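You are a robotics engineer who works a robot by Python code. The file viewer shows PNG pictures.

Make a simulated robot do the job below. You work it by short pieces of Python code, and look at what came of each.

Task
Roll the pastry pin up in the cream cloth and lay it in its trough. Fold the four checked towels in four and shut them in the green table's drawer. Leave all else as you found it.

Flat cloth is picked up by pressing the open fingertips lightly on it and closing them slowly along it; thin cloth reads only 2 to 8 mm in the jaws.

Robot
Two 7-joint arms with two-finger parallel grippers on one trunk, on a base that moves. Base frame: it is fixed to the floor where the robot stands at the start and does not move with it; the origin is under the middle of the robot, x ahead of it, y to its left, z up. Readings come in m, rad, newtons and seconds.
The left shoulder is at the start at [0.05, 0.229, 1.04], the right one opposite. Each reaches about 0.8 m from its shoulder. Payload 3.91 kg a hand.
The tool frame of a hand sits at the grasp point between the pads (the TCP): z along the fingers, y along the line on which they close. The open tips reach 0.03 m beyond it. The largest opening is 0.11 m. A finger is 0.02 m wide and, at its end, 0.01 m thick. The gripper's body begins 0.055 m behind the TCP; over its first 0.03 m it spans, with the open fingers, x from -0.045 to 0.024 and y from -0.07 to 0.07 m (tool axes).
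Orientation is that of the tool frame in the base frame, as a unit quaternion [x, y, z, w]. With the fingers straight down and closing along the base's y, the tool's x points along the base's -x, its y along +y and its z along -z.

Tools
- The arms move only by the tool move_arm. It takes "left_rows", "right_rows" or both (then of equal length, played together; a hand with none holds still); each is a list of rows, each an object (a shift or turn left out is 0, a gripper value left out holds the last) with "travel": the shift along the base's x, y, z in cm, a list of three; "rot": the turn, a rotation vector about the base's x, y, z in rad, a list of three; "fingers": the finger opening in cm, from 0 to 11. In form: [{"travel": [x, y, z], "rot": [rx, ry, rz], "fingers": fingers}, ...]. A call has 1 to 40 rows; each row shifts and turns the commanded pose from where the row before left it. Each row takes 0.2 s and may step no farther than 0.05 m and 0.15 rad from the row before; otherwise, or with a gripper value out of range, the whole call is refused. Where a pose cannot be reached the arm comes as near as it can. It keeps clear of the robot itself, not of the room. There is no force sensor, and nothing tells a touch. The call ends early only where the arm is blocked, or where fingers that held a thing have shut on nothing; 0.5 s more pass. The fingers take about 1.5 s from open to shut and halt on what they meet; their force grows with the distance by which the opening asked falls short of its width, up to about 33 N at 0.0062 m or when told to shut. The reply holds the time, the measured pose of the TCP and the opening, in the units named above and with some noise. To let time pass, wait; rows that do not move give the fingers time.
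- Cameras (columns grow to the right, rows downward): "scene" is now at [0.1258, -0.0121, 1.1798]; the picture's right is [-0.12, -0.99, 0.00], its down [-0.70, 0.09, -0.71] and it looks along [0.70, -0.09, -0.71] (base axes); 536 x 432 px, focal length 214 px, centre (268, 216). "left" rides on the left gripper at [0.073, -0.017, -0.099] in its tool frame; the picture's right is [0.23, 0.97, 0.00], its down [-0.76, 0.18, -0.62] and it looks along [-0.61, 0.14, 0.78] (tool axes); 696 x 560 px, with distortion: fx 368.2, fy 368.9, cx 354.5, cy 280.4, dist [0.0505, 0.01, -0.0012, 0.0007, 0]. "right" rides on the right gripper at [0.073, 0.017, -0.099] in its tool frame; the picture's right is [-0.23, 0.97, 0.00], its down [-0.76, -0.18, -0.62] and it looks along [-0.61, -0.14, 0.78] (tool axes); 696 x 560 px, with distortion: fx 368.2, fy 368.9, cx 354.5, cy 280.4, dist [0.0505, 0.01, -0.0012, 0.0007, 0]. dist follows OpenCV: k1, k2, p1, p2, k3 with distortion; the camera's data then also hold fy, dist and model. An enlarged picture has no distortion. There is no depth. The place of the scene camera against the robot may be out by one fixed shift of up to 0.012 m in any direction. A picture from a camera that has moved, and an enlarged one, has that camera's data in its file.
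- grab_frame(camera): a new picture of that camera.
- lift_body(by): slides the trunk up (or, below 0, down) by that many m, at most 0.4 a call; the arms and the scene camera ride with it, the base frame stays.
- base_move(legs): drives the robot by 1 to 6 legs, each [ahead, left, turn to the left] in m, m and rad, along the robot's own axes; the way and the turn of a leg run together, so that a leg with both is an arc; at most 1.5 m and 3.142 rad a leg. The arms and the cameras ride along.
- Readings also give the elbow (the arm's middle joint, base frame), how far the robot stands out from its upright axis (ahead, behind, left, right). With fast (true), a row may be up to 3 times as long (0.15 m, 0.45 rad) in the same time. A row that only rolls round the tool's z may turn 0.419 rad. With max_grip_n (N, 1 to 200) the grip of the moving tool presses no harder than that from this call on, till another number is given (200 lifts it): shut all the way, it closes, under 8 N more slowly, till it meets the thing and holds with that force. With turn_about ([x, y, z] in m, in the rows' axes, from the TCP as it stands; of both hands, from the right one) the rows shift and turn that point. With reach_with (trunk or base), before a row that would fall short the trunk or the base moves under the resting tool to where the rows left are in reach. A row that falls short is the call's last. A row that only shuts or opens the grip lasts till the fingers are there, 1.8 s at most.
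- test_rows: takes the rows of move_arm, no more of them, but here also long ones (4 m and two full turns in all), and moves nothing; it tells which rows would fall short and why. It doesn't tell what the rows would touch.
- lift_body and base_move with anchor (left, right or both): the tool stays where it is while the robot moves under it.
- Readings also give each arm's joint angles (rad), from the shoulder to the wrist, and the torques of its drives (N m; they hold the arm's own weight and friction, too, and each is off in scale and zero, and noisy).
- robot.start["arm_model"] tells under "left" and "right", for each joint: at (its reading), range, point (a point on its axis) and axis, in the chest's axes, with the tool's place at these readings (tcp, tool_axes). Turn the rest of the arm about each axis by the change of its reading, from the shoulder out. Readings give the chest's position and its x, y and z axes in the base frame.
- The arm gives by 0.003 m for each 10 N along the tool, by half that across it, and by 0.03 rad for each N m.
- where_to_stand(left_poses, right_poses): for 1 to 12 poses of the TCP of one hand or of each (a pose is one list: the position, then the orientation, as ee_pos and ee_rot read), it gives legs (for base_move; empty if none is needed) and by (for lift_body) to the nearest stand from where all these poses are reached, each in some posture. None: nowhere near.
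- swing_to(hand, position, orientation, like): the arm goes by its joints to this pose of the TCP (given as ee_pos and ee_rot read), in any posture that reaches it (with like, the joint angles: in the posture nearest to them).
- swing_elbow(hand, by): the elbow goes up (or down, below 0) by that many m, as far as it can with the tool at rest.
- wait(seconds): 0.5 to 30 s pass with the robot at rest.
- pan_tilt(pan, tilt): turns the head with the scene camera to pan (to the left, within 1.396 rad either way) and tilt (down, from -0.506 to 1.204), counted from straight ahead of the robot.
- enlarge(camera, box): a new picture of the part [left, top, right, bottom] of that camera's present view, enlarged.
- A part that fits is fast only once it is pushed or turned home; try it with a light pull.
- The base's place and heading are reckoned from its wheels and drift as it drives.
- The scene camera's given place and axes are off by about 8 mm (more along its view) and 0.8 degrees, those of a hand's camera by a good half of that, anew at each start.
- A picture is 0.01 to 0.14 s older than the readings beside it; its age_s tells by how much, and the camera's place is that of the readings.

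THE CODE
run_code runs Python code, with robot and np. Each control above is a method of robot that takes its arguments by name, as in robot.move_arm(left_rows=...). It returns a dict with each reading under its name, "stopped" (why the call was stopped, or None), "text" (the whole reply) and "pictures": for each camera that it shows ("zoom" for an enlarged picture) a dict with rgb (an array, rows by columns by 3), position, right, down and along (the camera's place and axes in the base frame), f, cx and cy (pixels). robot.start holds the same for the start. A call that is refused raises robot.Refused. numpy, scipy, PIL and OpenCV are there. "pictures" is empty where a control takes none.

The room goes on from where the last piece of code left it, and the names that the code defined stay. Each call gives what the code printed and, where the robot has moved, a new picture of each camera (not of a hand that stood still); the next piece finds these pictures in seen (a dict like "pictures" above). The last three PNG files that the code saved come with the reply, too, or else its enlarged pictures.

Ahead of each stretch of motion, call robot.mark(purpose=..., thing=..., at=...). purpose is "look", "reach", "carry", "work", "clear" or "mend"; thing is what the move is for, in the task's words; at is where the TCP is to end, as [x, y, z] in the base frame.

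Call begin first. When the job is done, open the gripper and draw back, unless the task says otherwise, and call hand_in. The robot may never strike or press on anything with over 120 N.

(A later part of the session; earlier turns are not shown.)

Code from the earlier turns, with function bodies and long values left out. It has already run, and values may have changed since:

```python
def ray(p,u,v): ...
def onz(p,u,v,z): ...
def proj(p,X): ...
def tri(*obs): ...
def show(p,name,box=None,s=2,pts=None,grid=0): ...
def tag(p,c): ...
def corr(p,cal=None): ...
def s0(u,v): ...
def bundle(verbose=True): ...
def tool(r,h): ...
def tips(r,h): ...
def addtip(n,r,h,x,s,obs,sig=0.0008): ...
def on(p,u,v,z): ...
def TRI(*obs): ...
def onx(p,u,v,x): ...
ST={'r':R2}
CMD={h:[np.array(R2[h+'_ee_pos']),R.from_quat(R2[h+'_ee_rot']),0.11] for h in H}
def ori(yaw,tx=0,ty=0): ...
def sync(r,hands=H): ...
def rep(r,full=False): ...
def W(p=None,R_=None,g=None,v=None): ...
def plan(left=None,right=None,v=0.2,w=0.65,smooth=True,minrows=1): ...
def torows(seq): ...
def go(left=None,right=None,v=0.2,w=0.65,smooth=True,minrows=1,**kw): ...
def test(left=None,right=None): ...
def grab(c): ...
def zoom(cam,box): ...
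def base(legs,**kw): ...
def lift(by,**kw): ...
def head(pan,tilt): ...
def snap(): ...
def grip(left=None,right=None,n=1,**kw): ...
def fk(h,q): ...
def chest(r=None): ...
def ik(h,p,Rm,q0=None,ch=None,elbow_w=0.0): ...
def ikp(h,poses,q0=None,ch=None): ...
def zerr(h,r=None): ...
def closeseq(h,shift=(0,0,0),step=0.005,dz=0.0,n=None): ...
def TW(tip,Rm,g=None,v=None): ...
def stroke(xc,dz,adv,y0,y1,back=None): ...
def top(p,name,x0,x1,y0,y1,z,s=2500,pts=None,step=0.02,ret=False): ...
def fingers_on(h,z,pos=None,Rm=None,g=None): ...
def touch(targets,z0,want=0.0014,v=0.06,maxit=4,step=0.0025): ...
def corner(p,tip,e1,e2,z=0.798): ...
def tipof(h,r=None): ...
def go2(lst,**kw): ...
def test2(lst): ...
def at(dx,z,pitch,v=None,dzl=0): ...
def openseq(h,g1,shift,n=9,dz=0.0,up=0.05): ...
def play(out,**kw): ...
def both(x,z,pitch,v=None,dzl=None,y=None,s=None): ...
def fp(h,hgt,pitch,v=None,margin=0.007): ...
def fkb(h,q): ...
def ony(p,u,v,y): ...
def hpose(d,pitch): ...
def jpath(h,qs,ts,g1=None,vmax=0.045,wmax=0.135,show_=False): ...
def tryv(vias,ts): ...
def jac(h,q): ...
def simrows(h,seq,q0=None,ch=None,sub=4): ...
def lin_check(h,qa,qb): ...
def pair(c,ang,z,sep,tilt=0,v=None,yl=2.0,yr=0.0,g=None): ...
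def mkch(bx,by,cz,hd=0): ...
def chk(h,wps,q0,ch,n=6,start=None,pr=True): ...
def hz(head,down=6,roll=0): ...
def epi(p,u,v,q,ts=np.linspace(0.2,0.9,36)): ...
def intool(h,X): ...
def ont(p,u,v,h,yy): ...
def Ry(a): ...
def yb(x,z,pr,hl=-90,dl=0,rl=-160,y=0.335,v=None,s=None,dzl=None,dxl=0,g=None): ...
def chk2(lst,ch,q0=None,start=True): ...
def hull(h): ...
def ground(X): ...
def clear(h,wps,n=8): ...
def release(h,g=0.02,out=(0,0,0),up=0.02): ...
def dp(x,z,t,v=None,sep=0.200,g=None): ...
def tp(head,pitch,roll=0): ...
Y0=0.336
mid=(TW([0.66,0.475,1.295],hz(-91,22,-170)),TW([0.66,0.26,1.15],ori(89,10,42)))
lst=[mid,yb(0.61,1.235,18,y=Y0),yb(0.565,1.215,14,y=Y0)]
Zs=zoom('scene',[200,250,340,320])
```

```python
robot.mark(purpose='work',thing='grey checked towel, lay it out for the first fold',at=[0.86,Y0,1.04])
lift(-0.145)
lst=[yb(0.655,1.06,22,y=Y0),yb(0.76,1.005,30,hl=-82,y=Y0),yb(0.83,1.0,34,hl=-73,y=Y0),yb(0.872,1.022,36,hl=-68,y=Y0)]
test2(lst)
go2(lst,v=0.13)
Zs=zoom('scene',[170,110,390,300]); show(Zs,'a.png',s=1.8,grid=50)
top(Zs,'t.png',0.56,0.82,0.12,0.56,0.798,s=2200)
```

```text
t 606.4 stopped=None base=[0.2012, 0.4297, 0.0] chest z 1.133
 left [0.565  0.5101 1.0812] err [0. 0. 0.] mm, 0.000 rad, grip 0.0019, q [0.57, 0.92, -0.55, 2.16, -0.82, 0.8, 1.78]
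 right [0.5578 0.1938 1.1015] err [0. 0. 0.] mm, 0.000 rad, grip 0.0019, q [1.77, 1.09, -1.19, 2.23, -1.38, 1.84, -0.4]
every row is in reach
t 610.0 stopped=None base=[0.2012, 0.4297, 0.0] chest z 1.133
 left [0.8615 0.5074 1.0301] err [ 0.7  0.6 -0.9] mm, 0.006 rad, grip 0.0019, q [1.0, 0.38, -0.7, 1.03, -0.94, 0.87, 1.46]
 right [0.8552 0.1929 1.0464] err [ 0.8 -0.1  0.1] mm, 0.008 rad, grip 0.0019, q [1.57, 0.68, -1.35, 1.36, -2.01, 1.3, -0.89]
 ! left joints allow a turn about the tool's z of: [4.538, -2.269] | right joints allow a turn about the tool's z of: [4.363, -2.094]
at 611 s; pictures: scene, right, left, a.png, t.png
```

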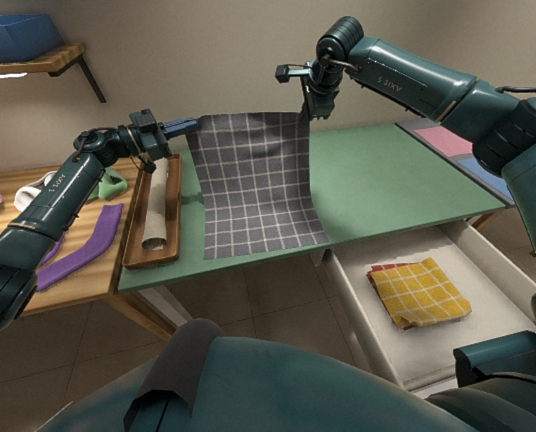

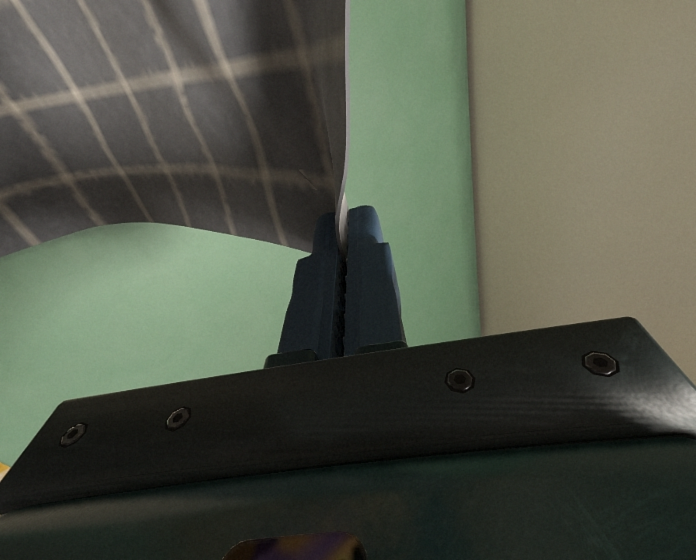

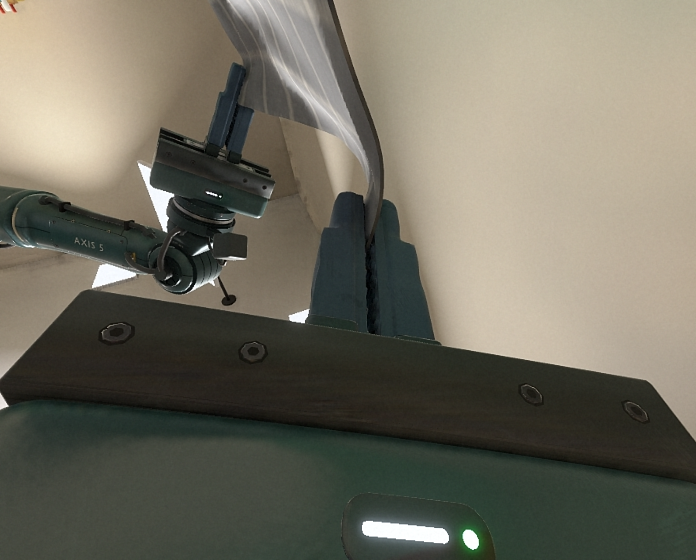

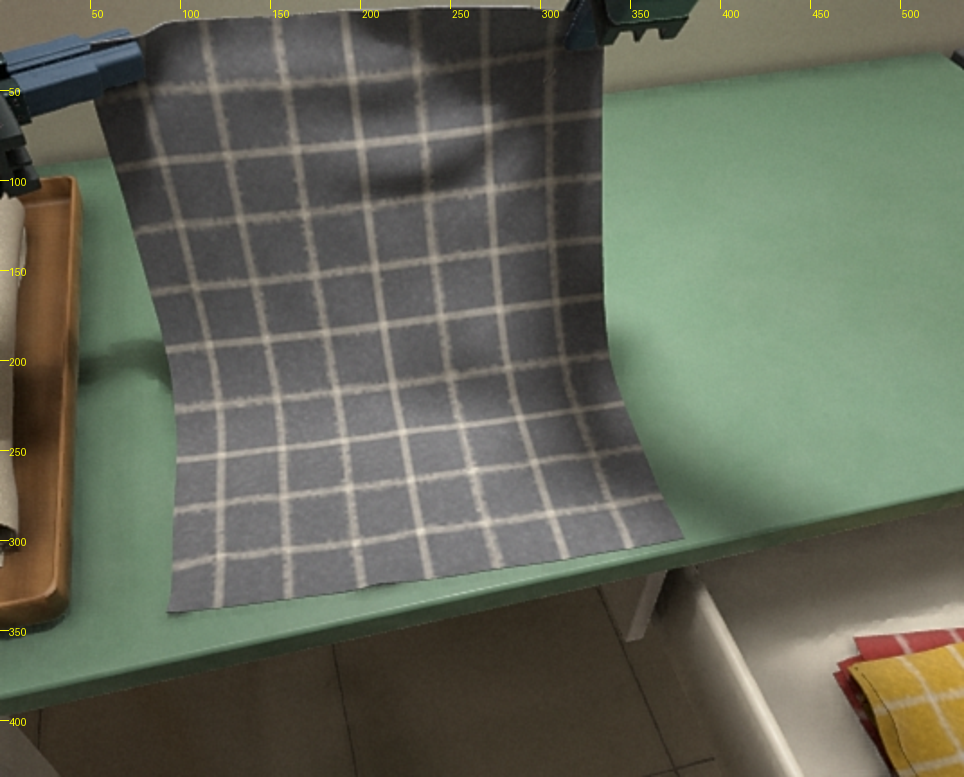

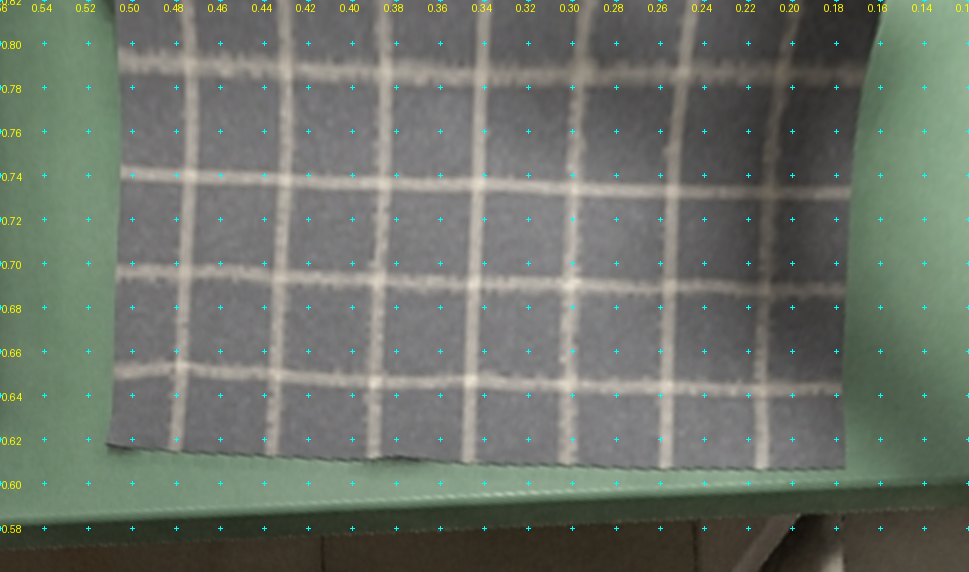

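```python
SEP=0.285; Y1=0.337
fold=[yb(0.866,0.972,36,hl=-72,dl=5,rl=-150,y=0.336,dzl=0.009),yb(0.797,0.935,36,hl=-85,dl=24,rl=-130,y=0.336,dzl=0.006),yb(0.732,0.872,37,hl=-93,dl=46,rl=-110,y=Y1,dzl=0.002,dxl=-0.004),yb(0.690,0.832,38,hl=-95,dl=58,rl=-95,y=Y1,dzl=-0.002,dxl=-0.007,s=0.283)]
fin=[yb(0.667,0.826,38,hl=-95,dl=59,rl=-94,y=Y1,dzl=-0.003,dxl=-0.008,s=0.282),yb(0.665,0.8125,38,hl=-95,dl=59,rl=-94,y=Y1,dzl=-0.004,dxl=-0.007,s=0.281)]
clear('left',[l[0] for l in fold+fin]); chk2(fold+fin,chest()); test2(fold+fin)
```

```text
left [0.857 0.507 0.984] clear 0.045 [0.844 0.603 0.892]
   left [0.795 0.506 0.953] clear 0.045 [0.843 0.608 0.892]
   left [0.729 0.5   0.896] clear 0.056 [0.732 0.592 0.884]
   left [0.684 0.494 0.855] clear 0.036 [0.71  0.582 0.864]
   left [0.66  0.493 0.849] clear 0.031 [0.687 0.581 0.859]
   left [0.659 0.493 0.834] clear 0.017 [0.686 0.581 0.845]
  left [0.857 0.507 0.984] [ 1.    0.35 -0.71  0.91 -0.97  0.99  1.22] [np.float64(0.0), np.float64(0.0), array([0.506, 0.756, 0.986])]
  left [0.795 0.506 0.953] [ 1.04  0.47 -0.87  1.11 -1.15  1.17  1.06] [np.float64(0.0), np.float64(0.0), array([0.501, 0.787, 1.   ])]
  left [0.729 0.5   0.896] [ 1.05  0.54 -1.05  1.37 -1.41  1.24  0.91] [np.float64(0.0), np.float64(0.0), array([0.493, 0.807, 1.006])]
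  left [0.684 0.494 0.855] [ 1.05  0.57 -1.18  1.55 -1.6   1.25  0.83] [np.float64(0.0), np.float64(0.0), array([0.487, 0.814, 1.003])]
  left [0.66  0.493 0.849] [ 1.02  0.61 -1.2   1.66 -1.65  1.23  0.88] [np.float64(0.0), np.float64(0.0), array([0.479, 0.824, 1.   ])]
  left [0.659 0.493 0.834] [ 1.    0.6  -1.21  1.64 -1.66  1.21  0.86] [np.float64(0.0), np.float64(0.0), array([0.476, 0.822, 0.994])]
  right [0.848 0.194 0.996] [ 1.49  0.71 -1.38  1.43 -2.07  1.22 -0.82] [np.float64(0.0), np.float64(0.0), array([0.497, 0.016, 1.115])]
  right [0.779 0.194 0.959] [ 1.4   0.88 -1.41  1.76 -2.17  1.23 -0.62] [np.float64(0.0), np.float64(0.0), array([ 0.46 , -0.023,  1.1  ])]
  right [0.714 0.195 0.896] [ 1.25  1.   -1.48  2.01 -2.38  1.17 -0.42] [np.float64(0.0), np.float64(0.0), array([ 0.424, -0.048,  1.077])]
  right [0.672 0.196 0.856] [ 1.14  1.06 -1.53  2.13 -2.57  1.15 -0.28] [np.float64(0.0), np.float64(0.0), array([ 0.403, -0.058,  1.063])]
  right [0.649 0.196 0.85 ] [ 1.11  1.1  -1.54  2.2  -2.63  1.16 -0.23] [np.float64(0.0), np.float64(0.0), array([ 0.393, -0.063,  1.061])]
  right [0.647 0.196 0.836] [ 1.08  1.09 -1.56  2.19 -2.67  1.15 -0.21] [np.float64(0.0), np.float64(0.0), array([ 0.392, -0.062,  1.056])]
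every row is in reach
at 611 s; pictures: scene
```

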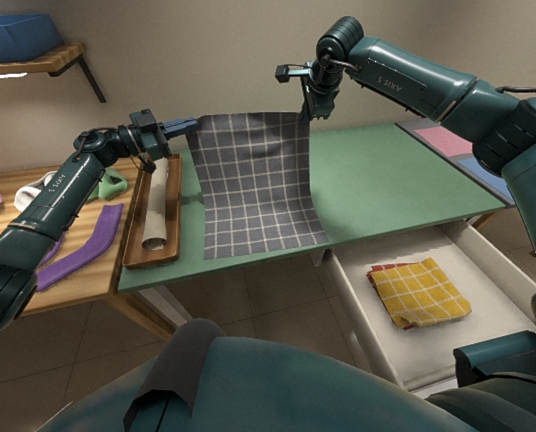

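```python
robot.mark(purpose='work',thing='grey checked towel, first fold',at=[0.653,Y1,0.835])
for a in fin:
    for w in a: w['v']=0.06
go2(fold+fin,v=0.12)
L=grab('left'); Rr=grab('right')
top(L,'a.png',0.59,0.75,0.40,0.56,0.798,s=5000,step=0.01); top(Rr,'b.png',0.59,0.75,0.13,0.29,0.798,s=5000,step=0.01)
Zs=zoom('scene',[170,150,370,290]); show(Zs,'c.png',s=1.8,grid=50)
```

```text
t 615.5 stopped=None base=[0.2012, 0.4297, 0.0] chest z 1.132
 left [0.6597 0.4932 0.8337] err [ 0.4  0.3 -0.5] mm, 0.007 rad, grip 0.0019, q [0.98, 0.6, -1.19, 1.63, -1.66, 1.22, 0.85]
 right [0.6474 0.196  0.8357] err [ 0.9 -0.5 -0.4] mm, 0.005 rad, grip 0.0019, q [1.08, 1.09, -1.55, 2.18, -2.67, 1.15, -0.22]
 ! left joints allow a turn about the tool's z of: [3.84, -2.094] | right joints allow a turn about the tool's z of: [4.014, -3.316]
at 615 s; pictures: scene, right, left, a.png, b.png, c.png
```

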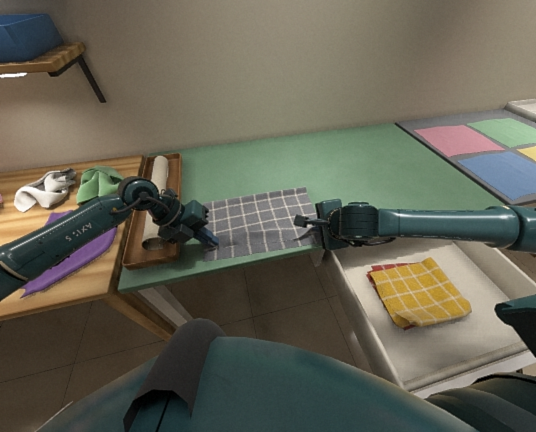

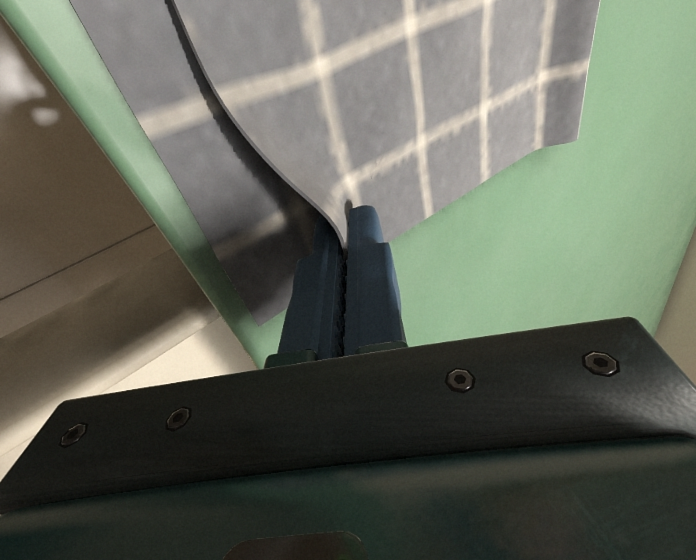

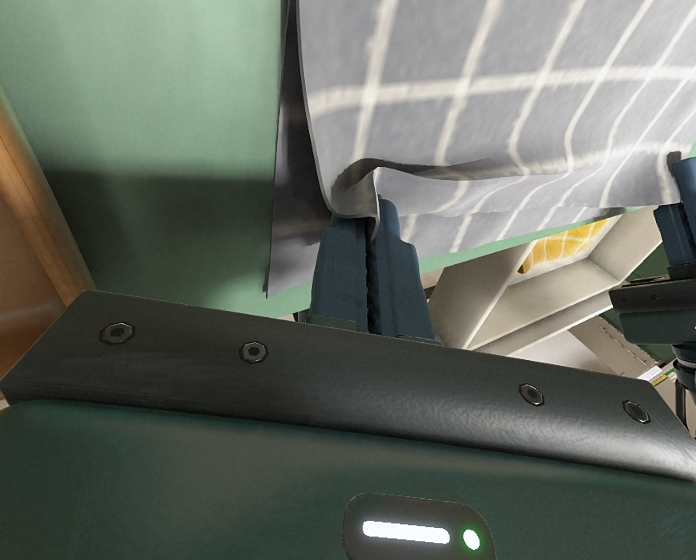

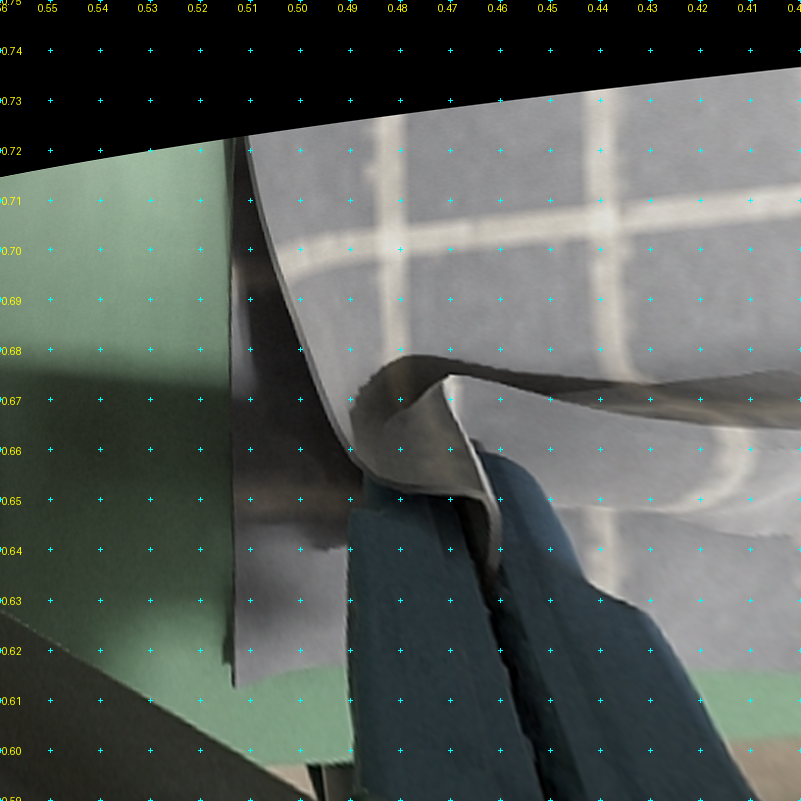

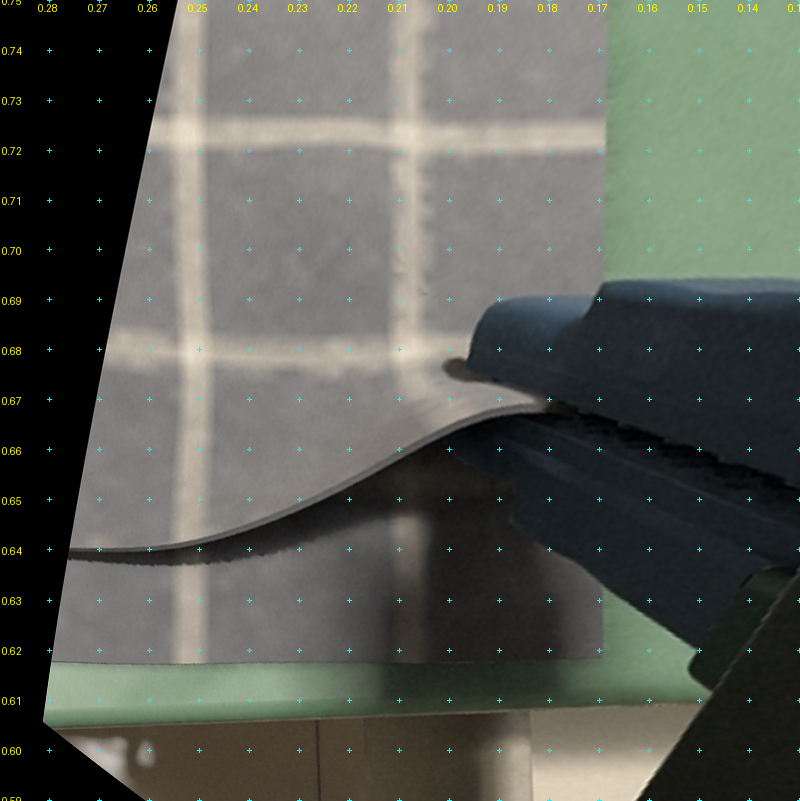

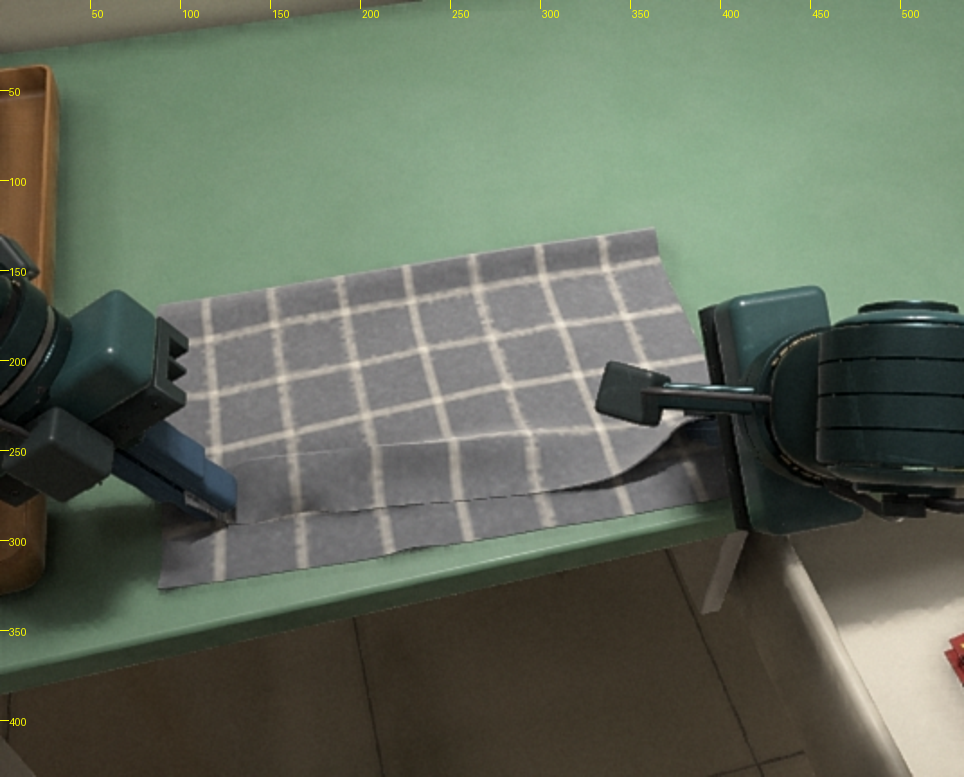

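```python
go(left=W(CMD['left'][0]+[-0.009,0,0.001]),right=W(CMD['right'][0]+[-0.003,0,0]),v=0.04,quiet=True)
robot.mark(purpose='clear',thing='grey checked towel, after the first fold',at=[0.64,Y1,0.9])
go(left=release('left',out=(0,0.022,0),up=0.016),right=release('right',out=(-0.027,0,0),up=0.012))
Zs=zoom('scene',[170,150,370,290]); show(Zs,'c.png',s=1.8,grid=50)
top(Zs,'t.png',0.58,0.90,0.14,0.56,0.80,s=2300)
```

```text
t 618.6 stopped=None base=[0.2012, 0.4297, 0.0] chest z 1.131
 left [0.6508 0.5121 0.9001] err [ 0.5  0.5 -0.7] mm, 0.008 rad, grip 0.0294, q [1.07, 0.68, -1.12, 1.76, -1.58, 1.32, 0.93]
 right [0.6184 0.1962 0.8988] err [ 0.2 -0.3  0.1] mm, 0.005 rad, grip 0.0294, q [1.2, 1.18, -1.51, 2.37, -2.52, 1.27, -0.24]
 ! left joints allow a turn about the tool's z of: [3.84, -2.094] | right joints allow a turn about the tool's z of: [4.014, -3.142]
at 619 s; pictures: scene, right, left, c.png, t.png
```

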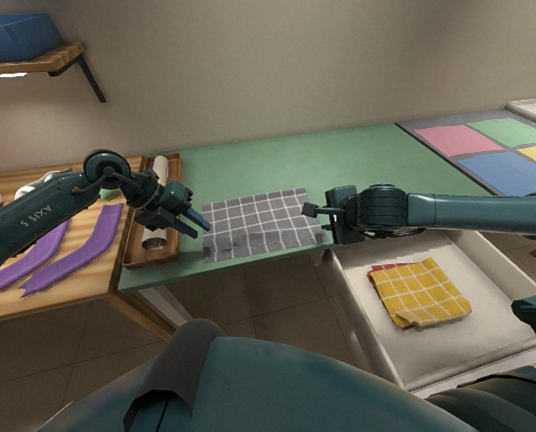

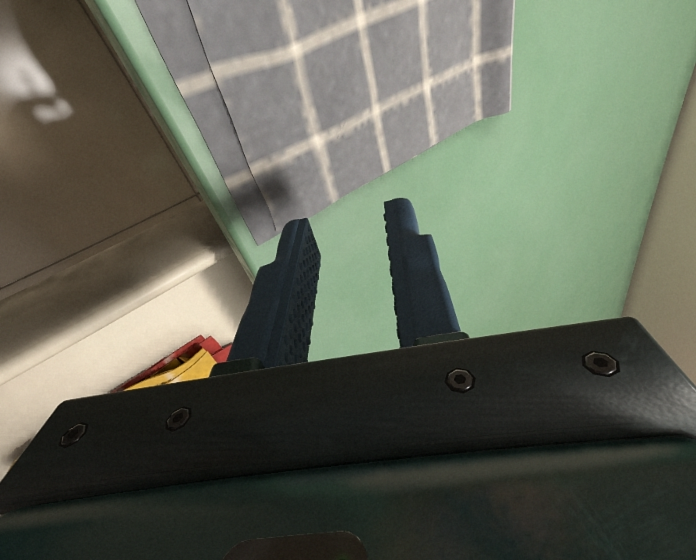

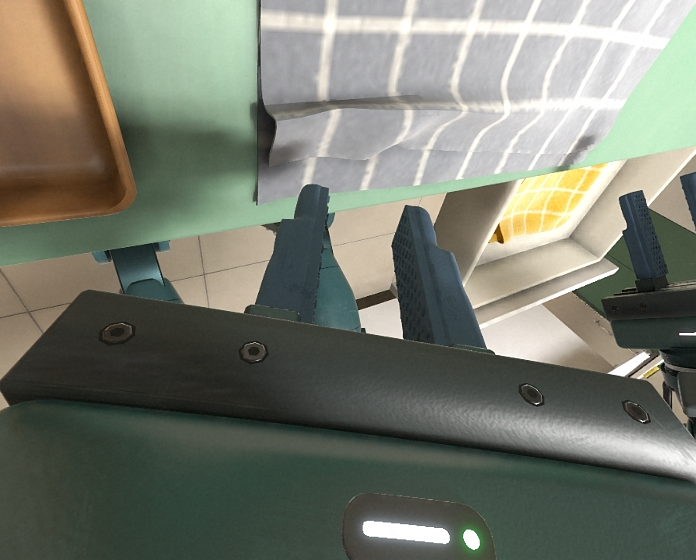

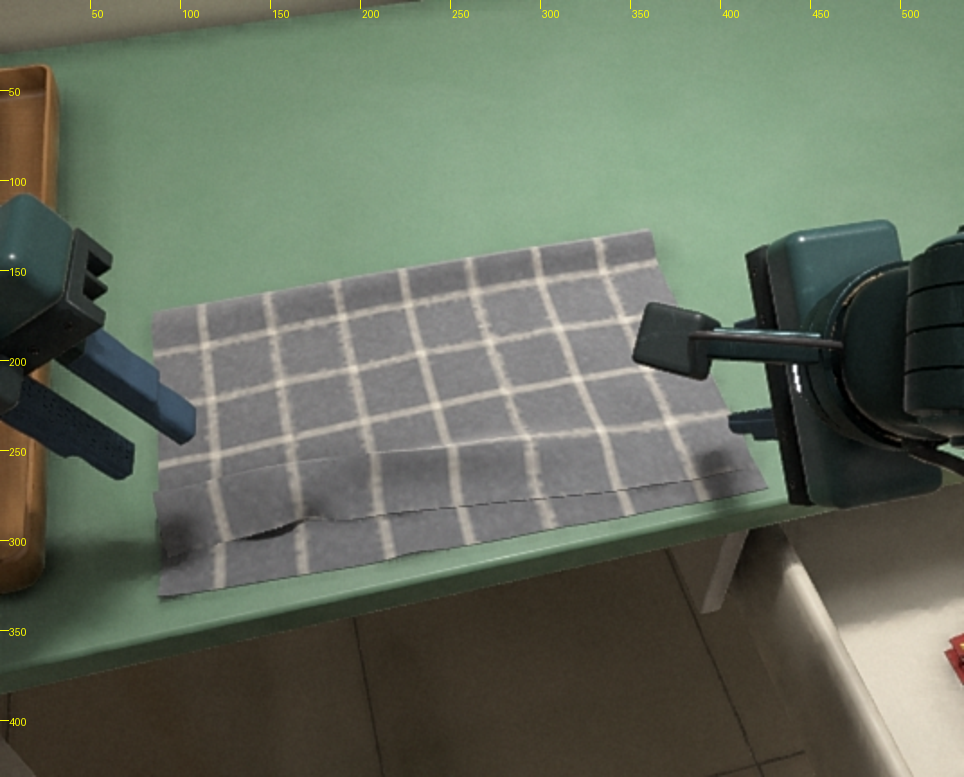

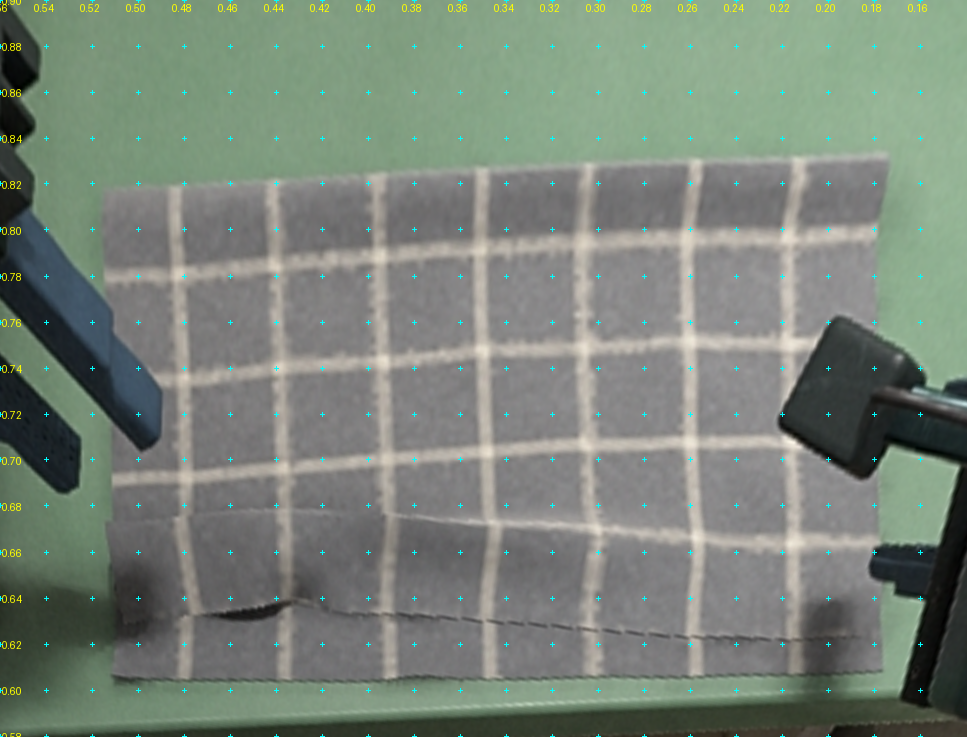

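```python
lw=[W([0.645,0.455,0.895],ori(-3,0,-15),0.045),W([0.624,0.346,0.862],ori(0),0.056)]
rw=[W([0.755,0.26,0.90],ori(35,12),0.05),W([0.820,0.343,0.865],ori(1,1),0.058)]
robot.mark(purpose='reach',thing='grey checked towel, middle of both edges',at=[0.72,0.345,0.83])
go(left=lw,right=rw,v=0.2,w=0.7)
L=grab('left'); Rr=grab('right')
top(L,'a.png',0.58,0.69,0.27,0.43,0.798,s=6000,step=0.01); top(Rr,'b.png',0.77,0.88,0.27,0.43,0.803,s=6000,step=0.01)
```

```text
t 622.0 stopped=None base=[0.2012, 0.4297, 0.0] chest z 1.131
 left [0.6245 0.346  0.8613] err [ 0.5  0.  -0.7] mm, 0.011 rad, grip 0.0564, q [1.27, -0.01, -1.46, 1.38, -1.89, 1.62, 1.36]
 right [0.82   0.3429 0.8646] err [ 0.  -0.1 -0.4] mm, 0.004 rad, grip 0.0559, q [1.33, 0.07, -1.25, 0.66, -1.96, 1.55, 0.54]
 ! left joints allow a turn about the tool's z of: [4.363, -1.92] | right joints allow a turn about the tool's z of: [2.443, -3.491]
at 622 s; pictures: scene, right, left, a.png, b.png
```

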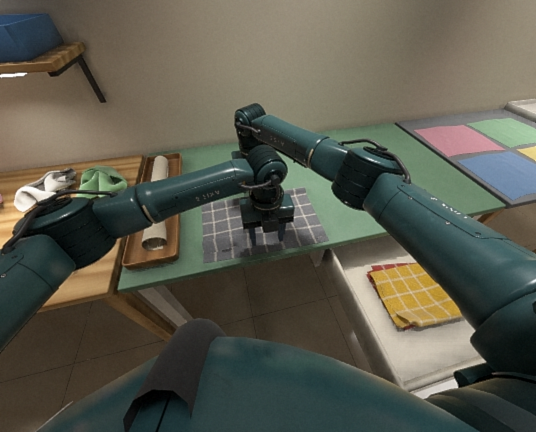

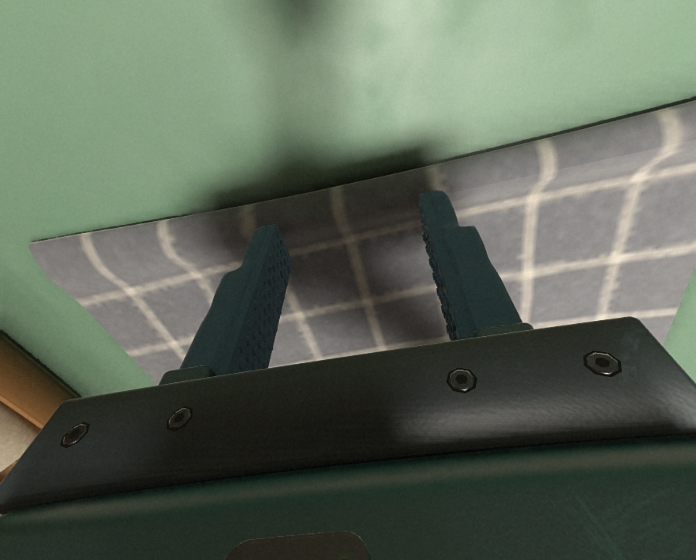

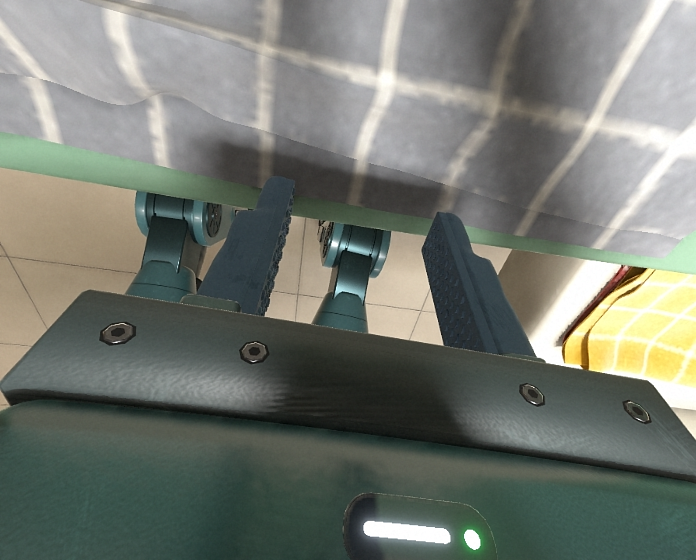

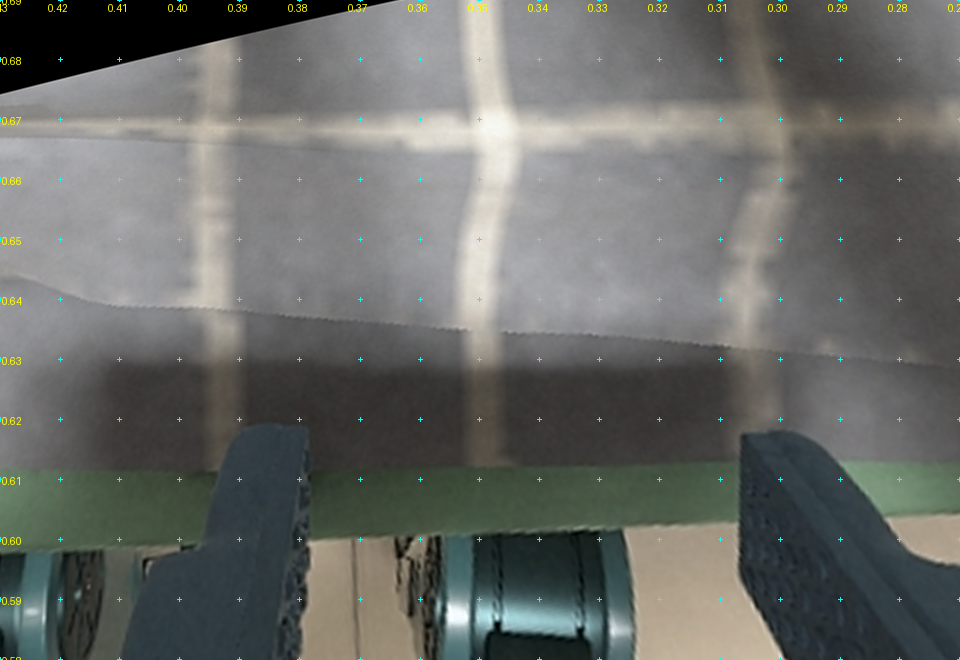

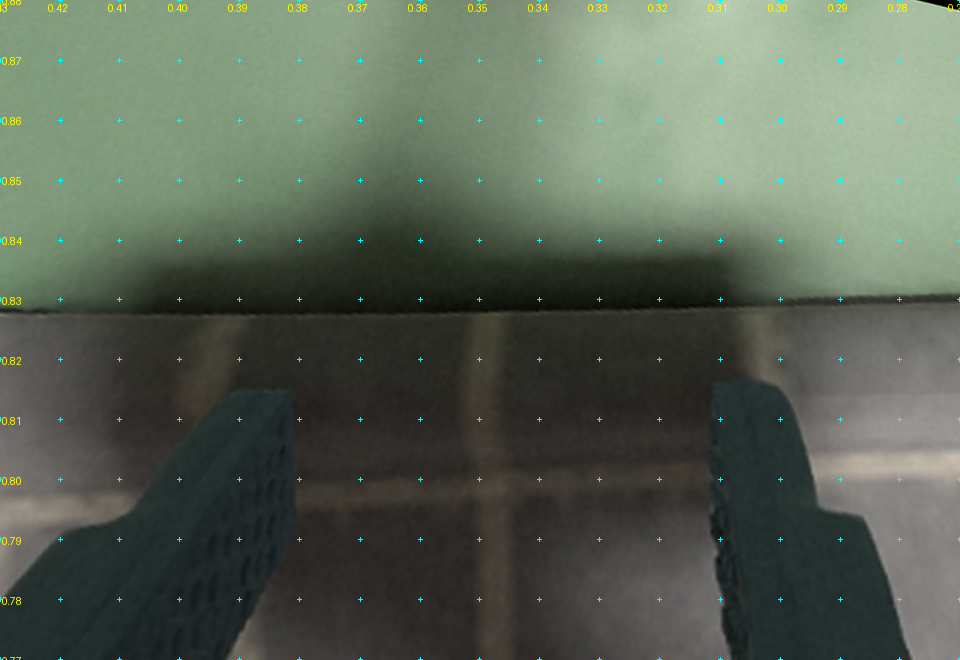

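```python
go(left=[W([0.6242,0.3458,0.84],ori(-3),0.056),W([0.6242,0.3458,0.8258],v=0.05)],right=[W([0.817,0.3452,0.844],ori(1,0),0.058),W([0.817,0.3452,0.8292],v=0.05)],v=0.1)
zl,zr=zerr('left'),zerr('right'); print(zl,zr)
Z1=zoom('left',[230,120,530,360]); show(Z1,'z.png',s=1.3)
play({'left':closeseq('left',dz=float(np.clip(zl-0.0026,-0.002,0)),shift=(-0.0015,0,0),n=8),'right':closeseq('right',dz=float(np.clip(zr-0.0026,-0.002,0)),n=8)})
robot.mark(purpose='work',thing='grey checked towel, second fold',at=[0.72,0.346,0.88])
if min(ST['r']['left_grip_width'],ST['r']['right_grip_width'])>0.001:
    go(left=W(CMD['left'][0]+[0,0,0.05]),right=W(CMD['right'][0]+[0,0,0.048]),v=0.08)
Z2=zoom('scene',[190,160,350,280]); show(Z2,'z2.png',s=1.6)
```

```text
t 623.5 stopped=None base=[0.2012, 0.4297, 0.0] chest z 1.132
 left [0.6242 0.346  0.8285] err [0.  0.2 2.7] mm, 0.012 rad, grip 0.0564, q [1.22, -0.02, -1.5, 1.35, -1.93, 1.55, 1.3]
 right [0.8171 0.3453 0.8309] err [0.1 0.1 1.7] mm, 0.004 rad, grip 0.0559, q [1.29, 0.03, -1.27, 0.58, -1.96, 1.49, 0.5]
 ! left joints allow a turn about the tool's z of: [4.189, -2.094] | right joints allow a turn about the tool's z of: [2.443, -3.491]
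0.0027000000000000357 0.0016999999999999238
t 633.6 stopped=None base=[0.2012, 0.4297, 0.0] chest z 1.132
 left [0.6225 0.3447 0.8289] err [-0.2 -1.1  3.1] mm, 0.010 rad, grip 0.0016, q [1.22, -0.02, -1.5, 1.35, -1.93, 1.56, 1.3]
 right [0.8175 0.3457 0.8308] err [0.5 0.5 2.5] mm, 0.009 rad, grip 0.0027, q [1.3, 0.02, -1.27, 0.55, -1.96, 1.49, 0.48]
 ! left joints allow a turn about the tool's z of: [4.363, -2.094] | right joints allow a turn about the tool's z of: [2.443, -3.491]
t 635.3 stopped=None base=[0.2012, 0.4297, 0.0] chest z 1.131
 left [0.6224 0.3455 0.8759] err [-0.3 -0.3  0.1] mm, 0.006 rad, grip 0.0000, q [1.3, -0.01, -1.45, 1.4, -1.86, 1.64, 1.33]
 right [0.8171 0.3451 0.8765] err [ 0.1 -0.1  0.2] mm, 0.009 rad, grip 0.0027, q [1.35, 0.07, -1.25, 0.66, -1.94, 1.58, 0.54]
 ! left joints allow a turn about the tool's z of: [4.363, -1.92] | right joints allow a turn about the tool's z of: [2.443, -3.491]
at 635 s; pictures: scene, right, left, z.png, z2.png
```

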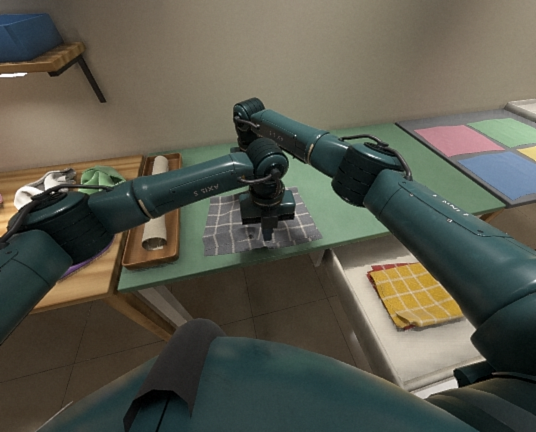

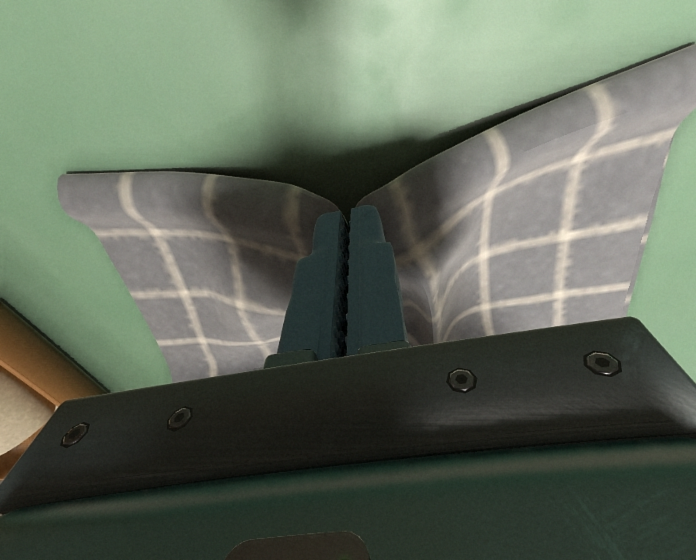

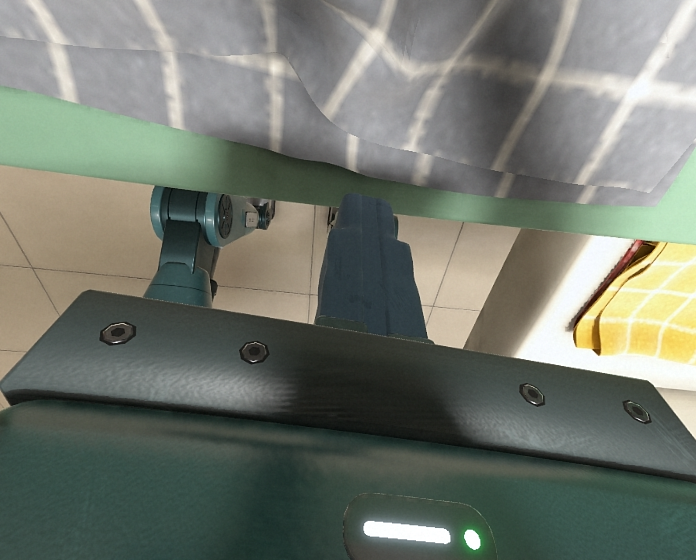

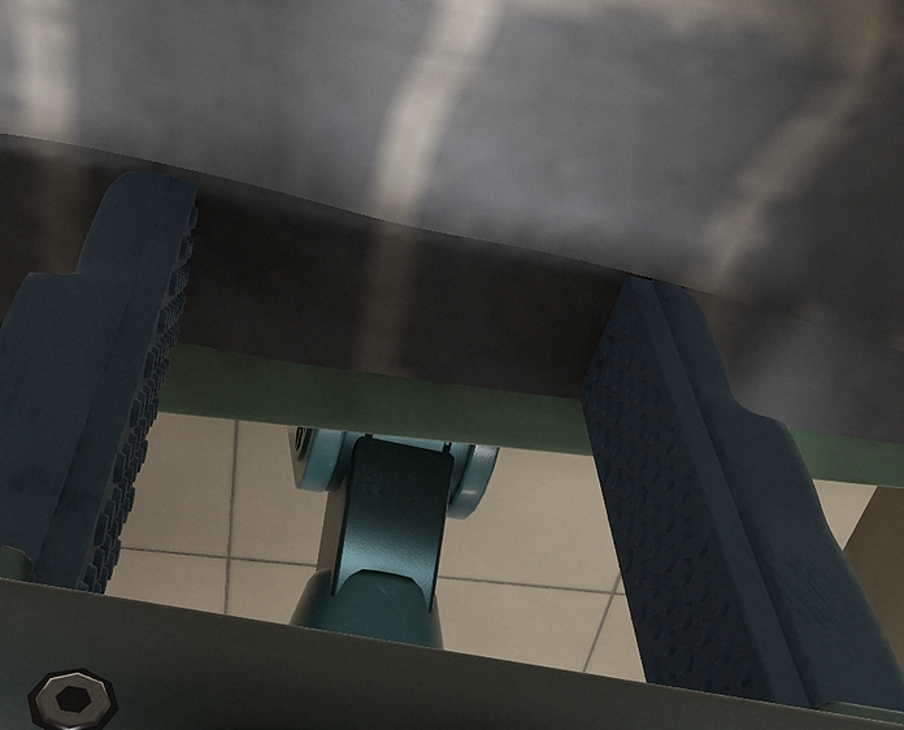

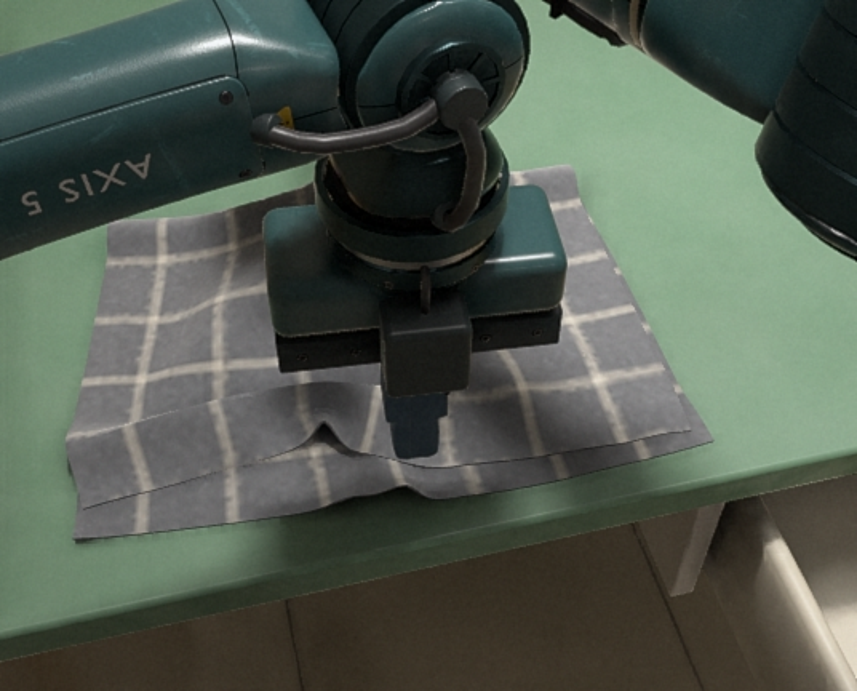

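```python
L=grab('left'); top(L,'a.png',0.59,0.71,0.25,0.45,0.798,s=5000,step=0.01)
Zl=zoom('left',[200,10,520,230]); show(Zl,'b.png',s=1.4,grid=50)
Zs=zoom('scene',[235,215,305,270]); show(Zs,'c.png',s=1.8,grid=50)
```

```text
at 635 s; pictures: a.png, b.png, c.png
```

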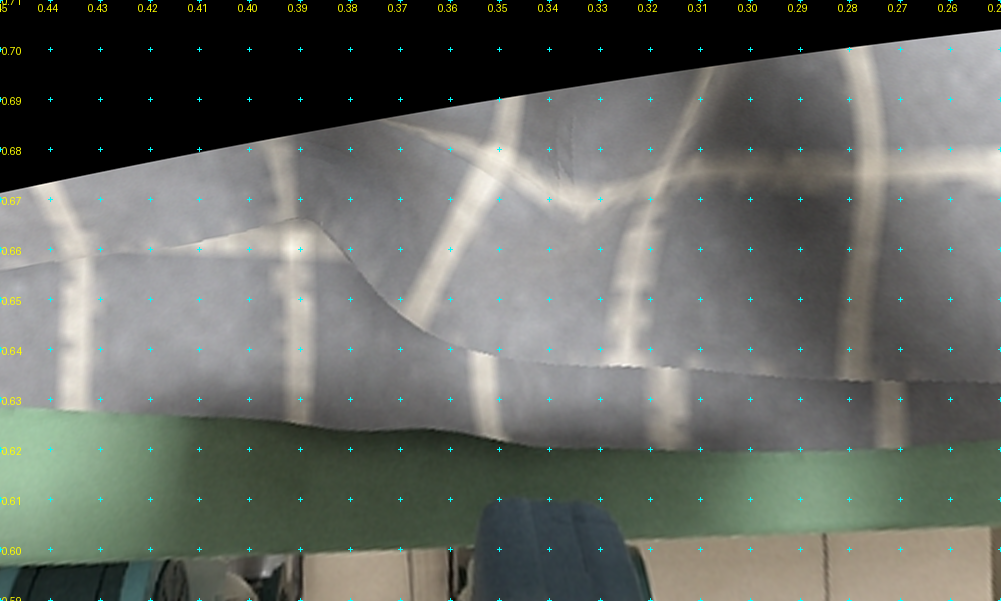

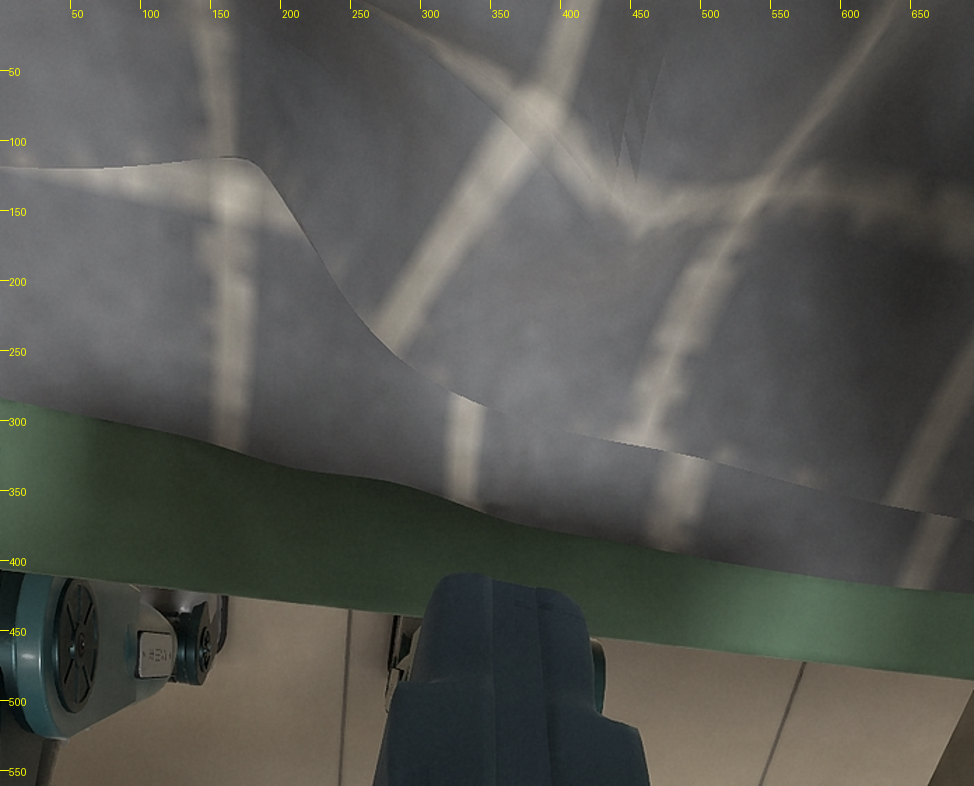

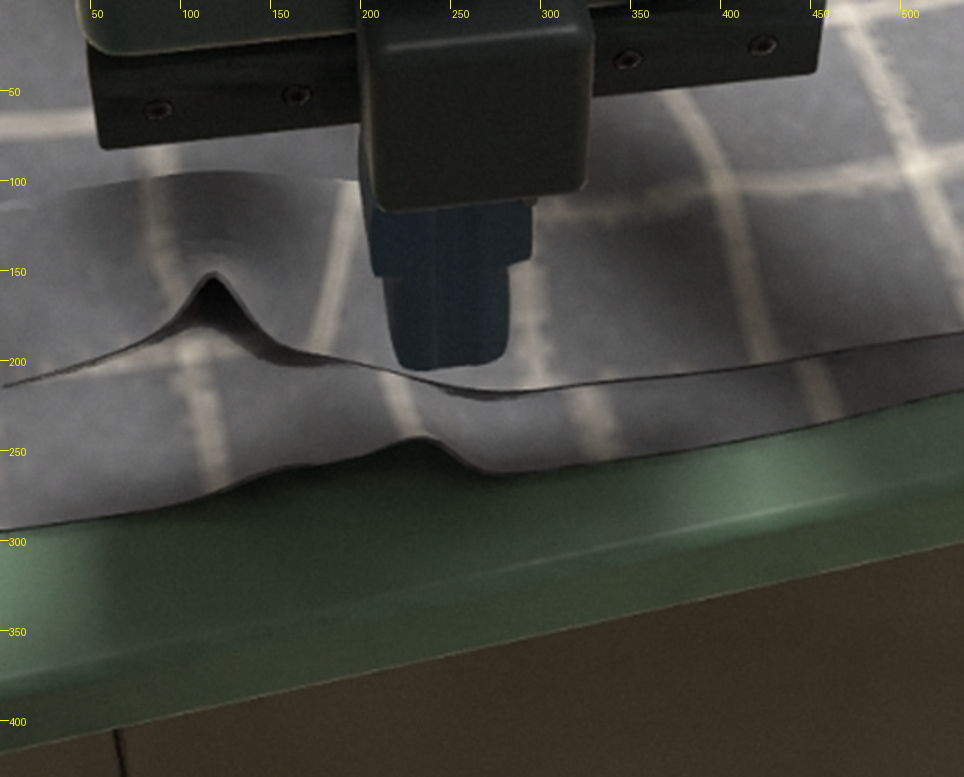

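```python
robot.mark(purpose='mend',thing='grey checked towel, regrip the middle of the hem',at=[0.6255,0.348,0.826])
go(left=[W([0.6255,0.348,0.85],ori(-6),0.056),W([0.6255,0.348,0.84]),W([0.6255,0.348,0.826],v=0.05)],v=0.1)
zl=zerr('left'); print(zl)
Z1=zoom('left',[230,120,530,360]); show(Z1,'z.png',s=1.3)
```

```text
t 637.1 stopped=None base=[0.2012, 0.4297, 0.0] chest z 1.132
 left [0.6256 0.348  0.828 ] err [0.1 0.  2. ] mm, 0.006 rad, grip 0.0564, q [1.23, -0.01, -1.51, 1.34, -1.92, 1.55, 1.24]
 right [0.8168 0.3452 0.8766] err [-0.2  0.   0.3] mm, 0.009 rad, grip 0.0027, q [1.35, 0.07, -1.25, 0.66, -1.94, 1.58, 0.54]
 ! left joints allow a turn about the tool's z of: [4.189, -2.094]
0.0020000000000000018
at 637 s; pictures: scene, left, z.png
```

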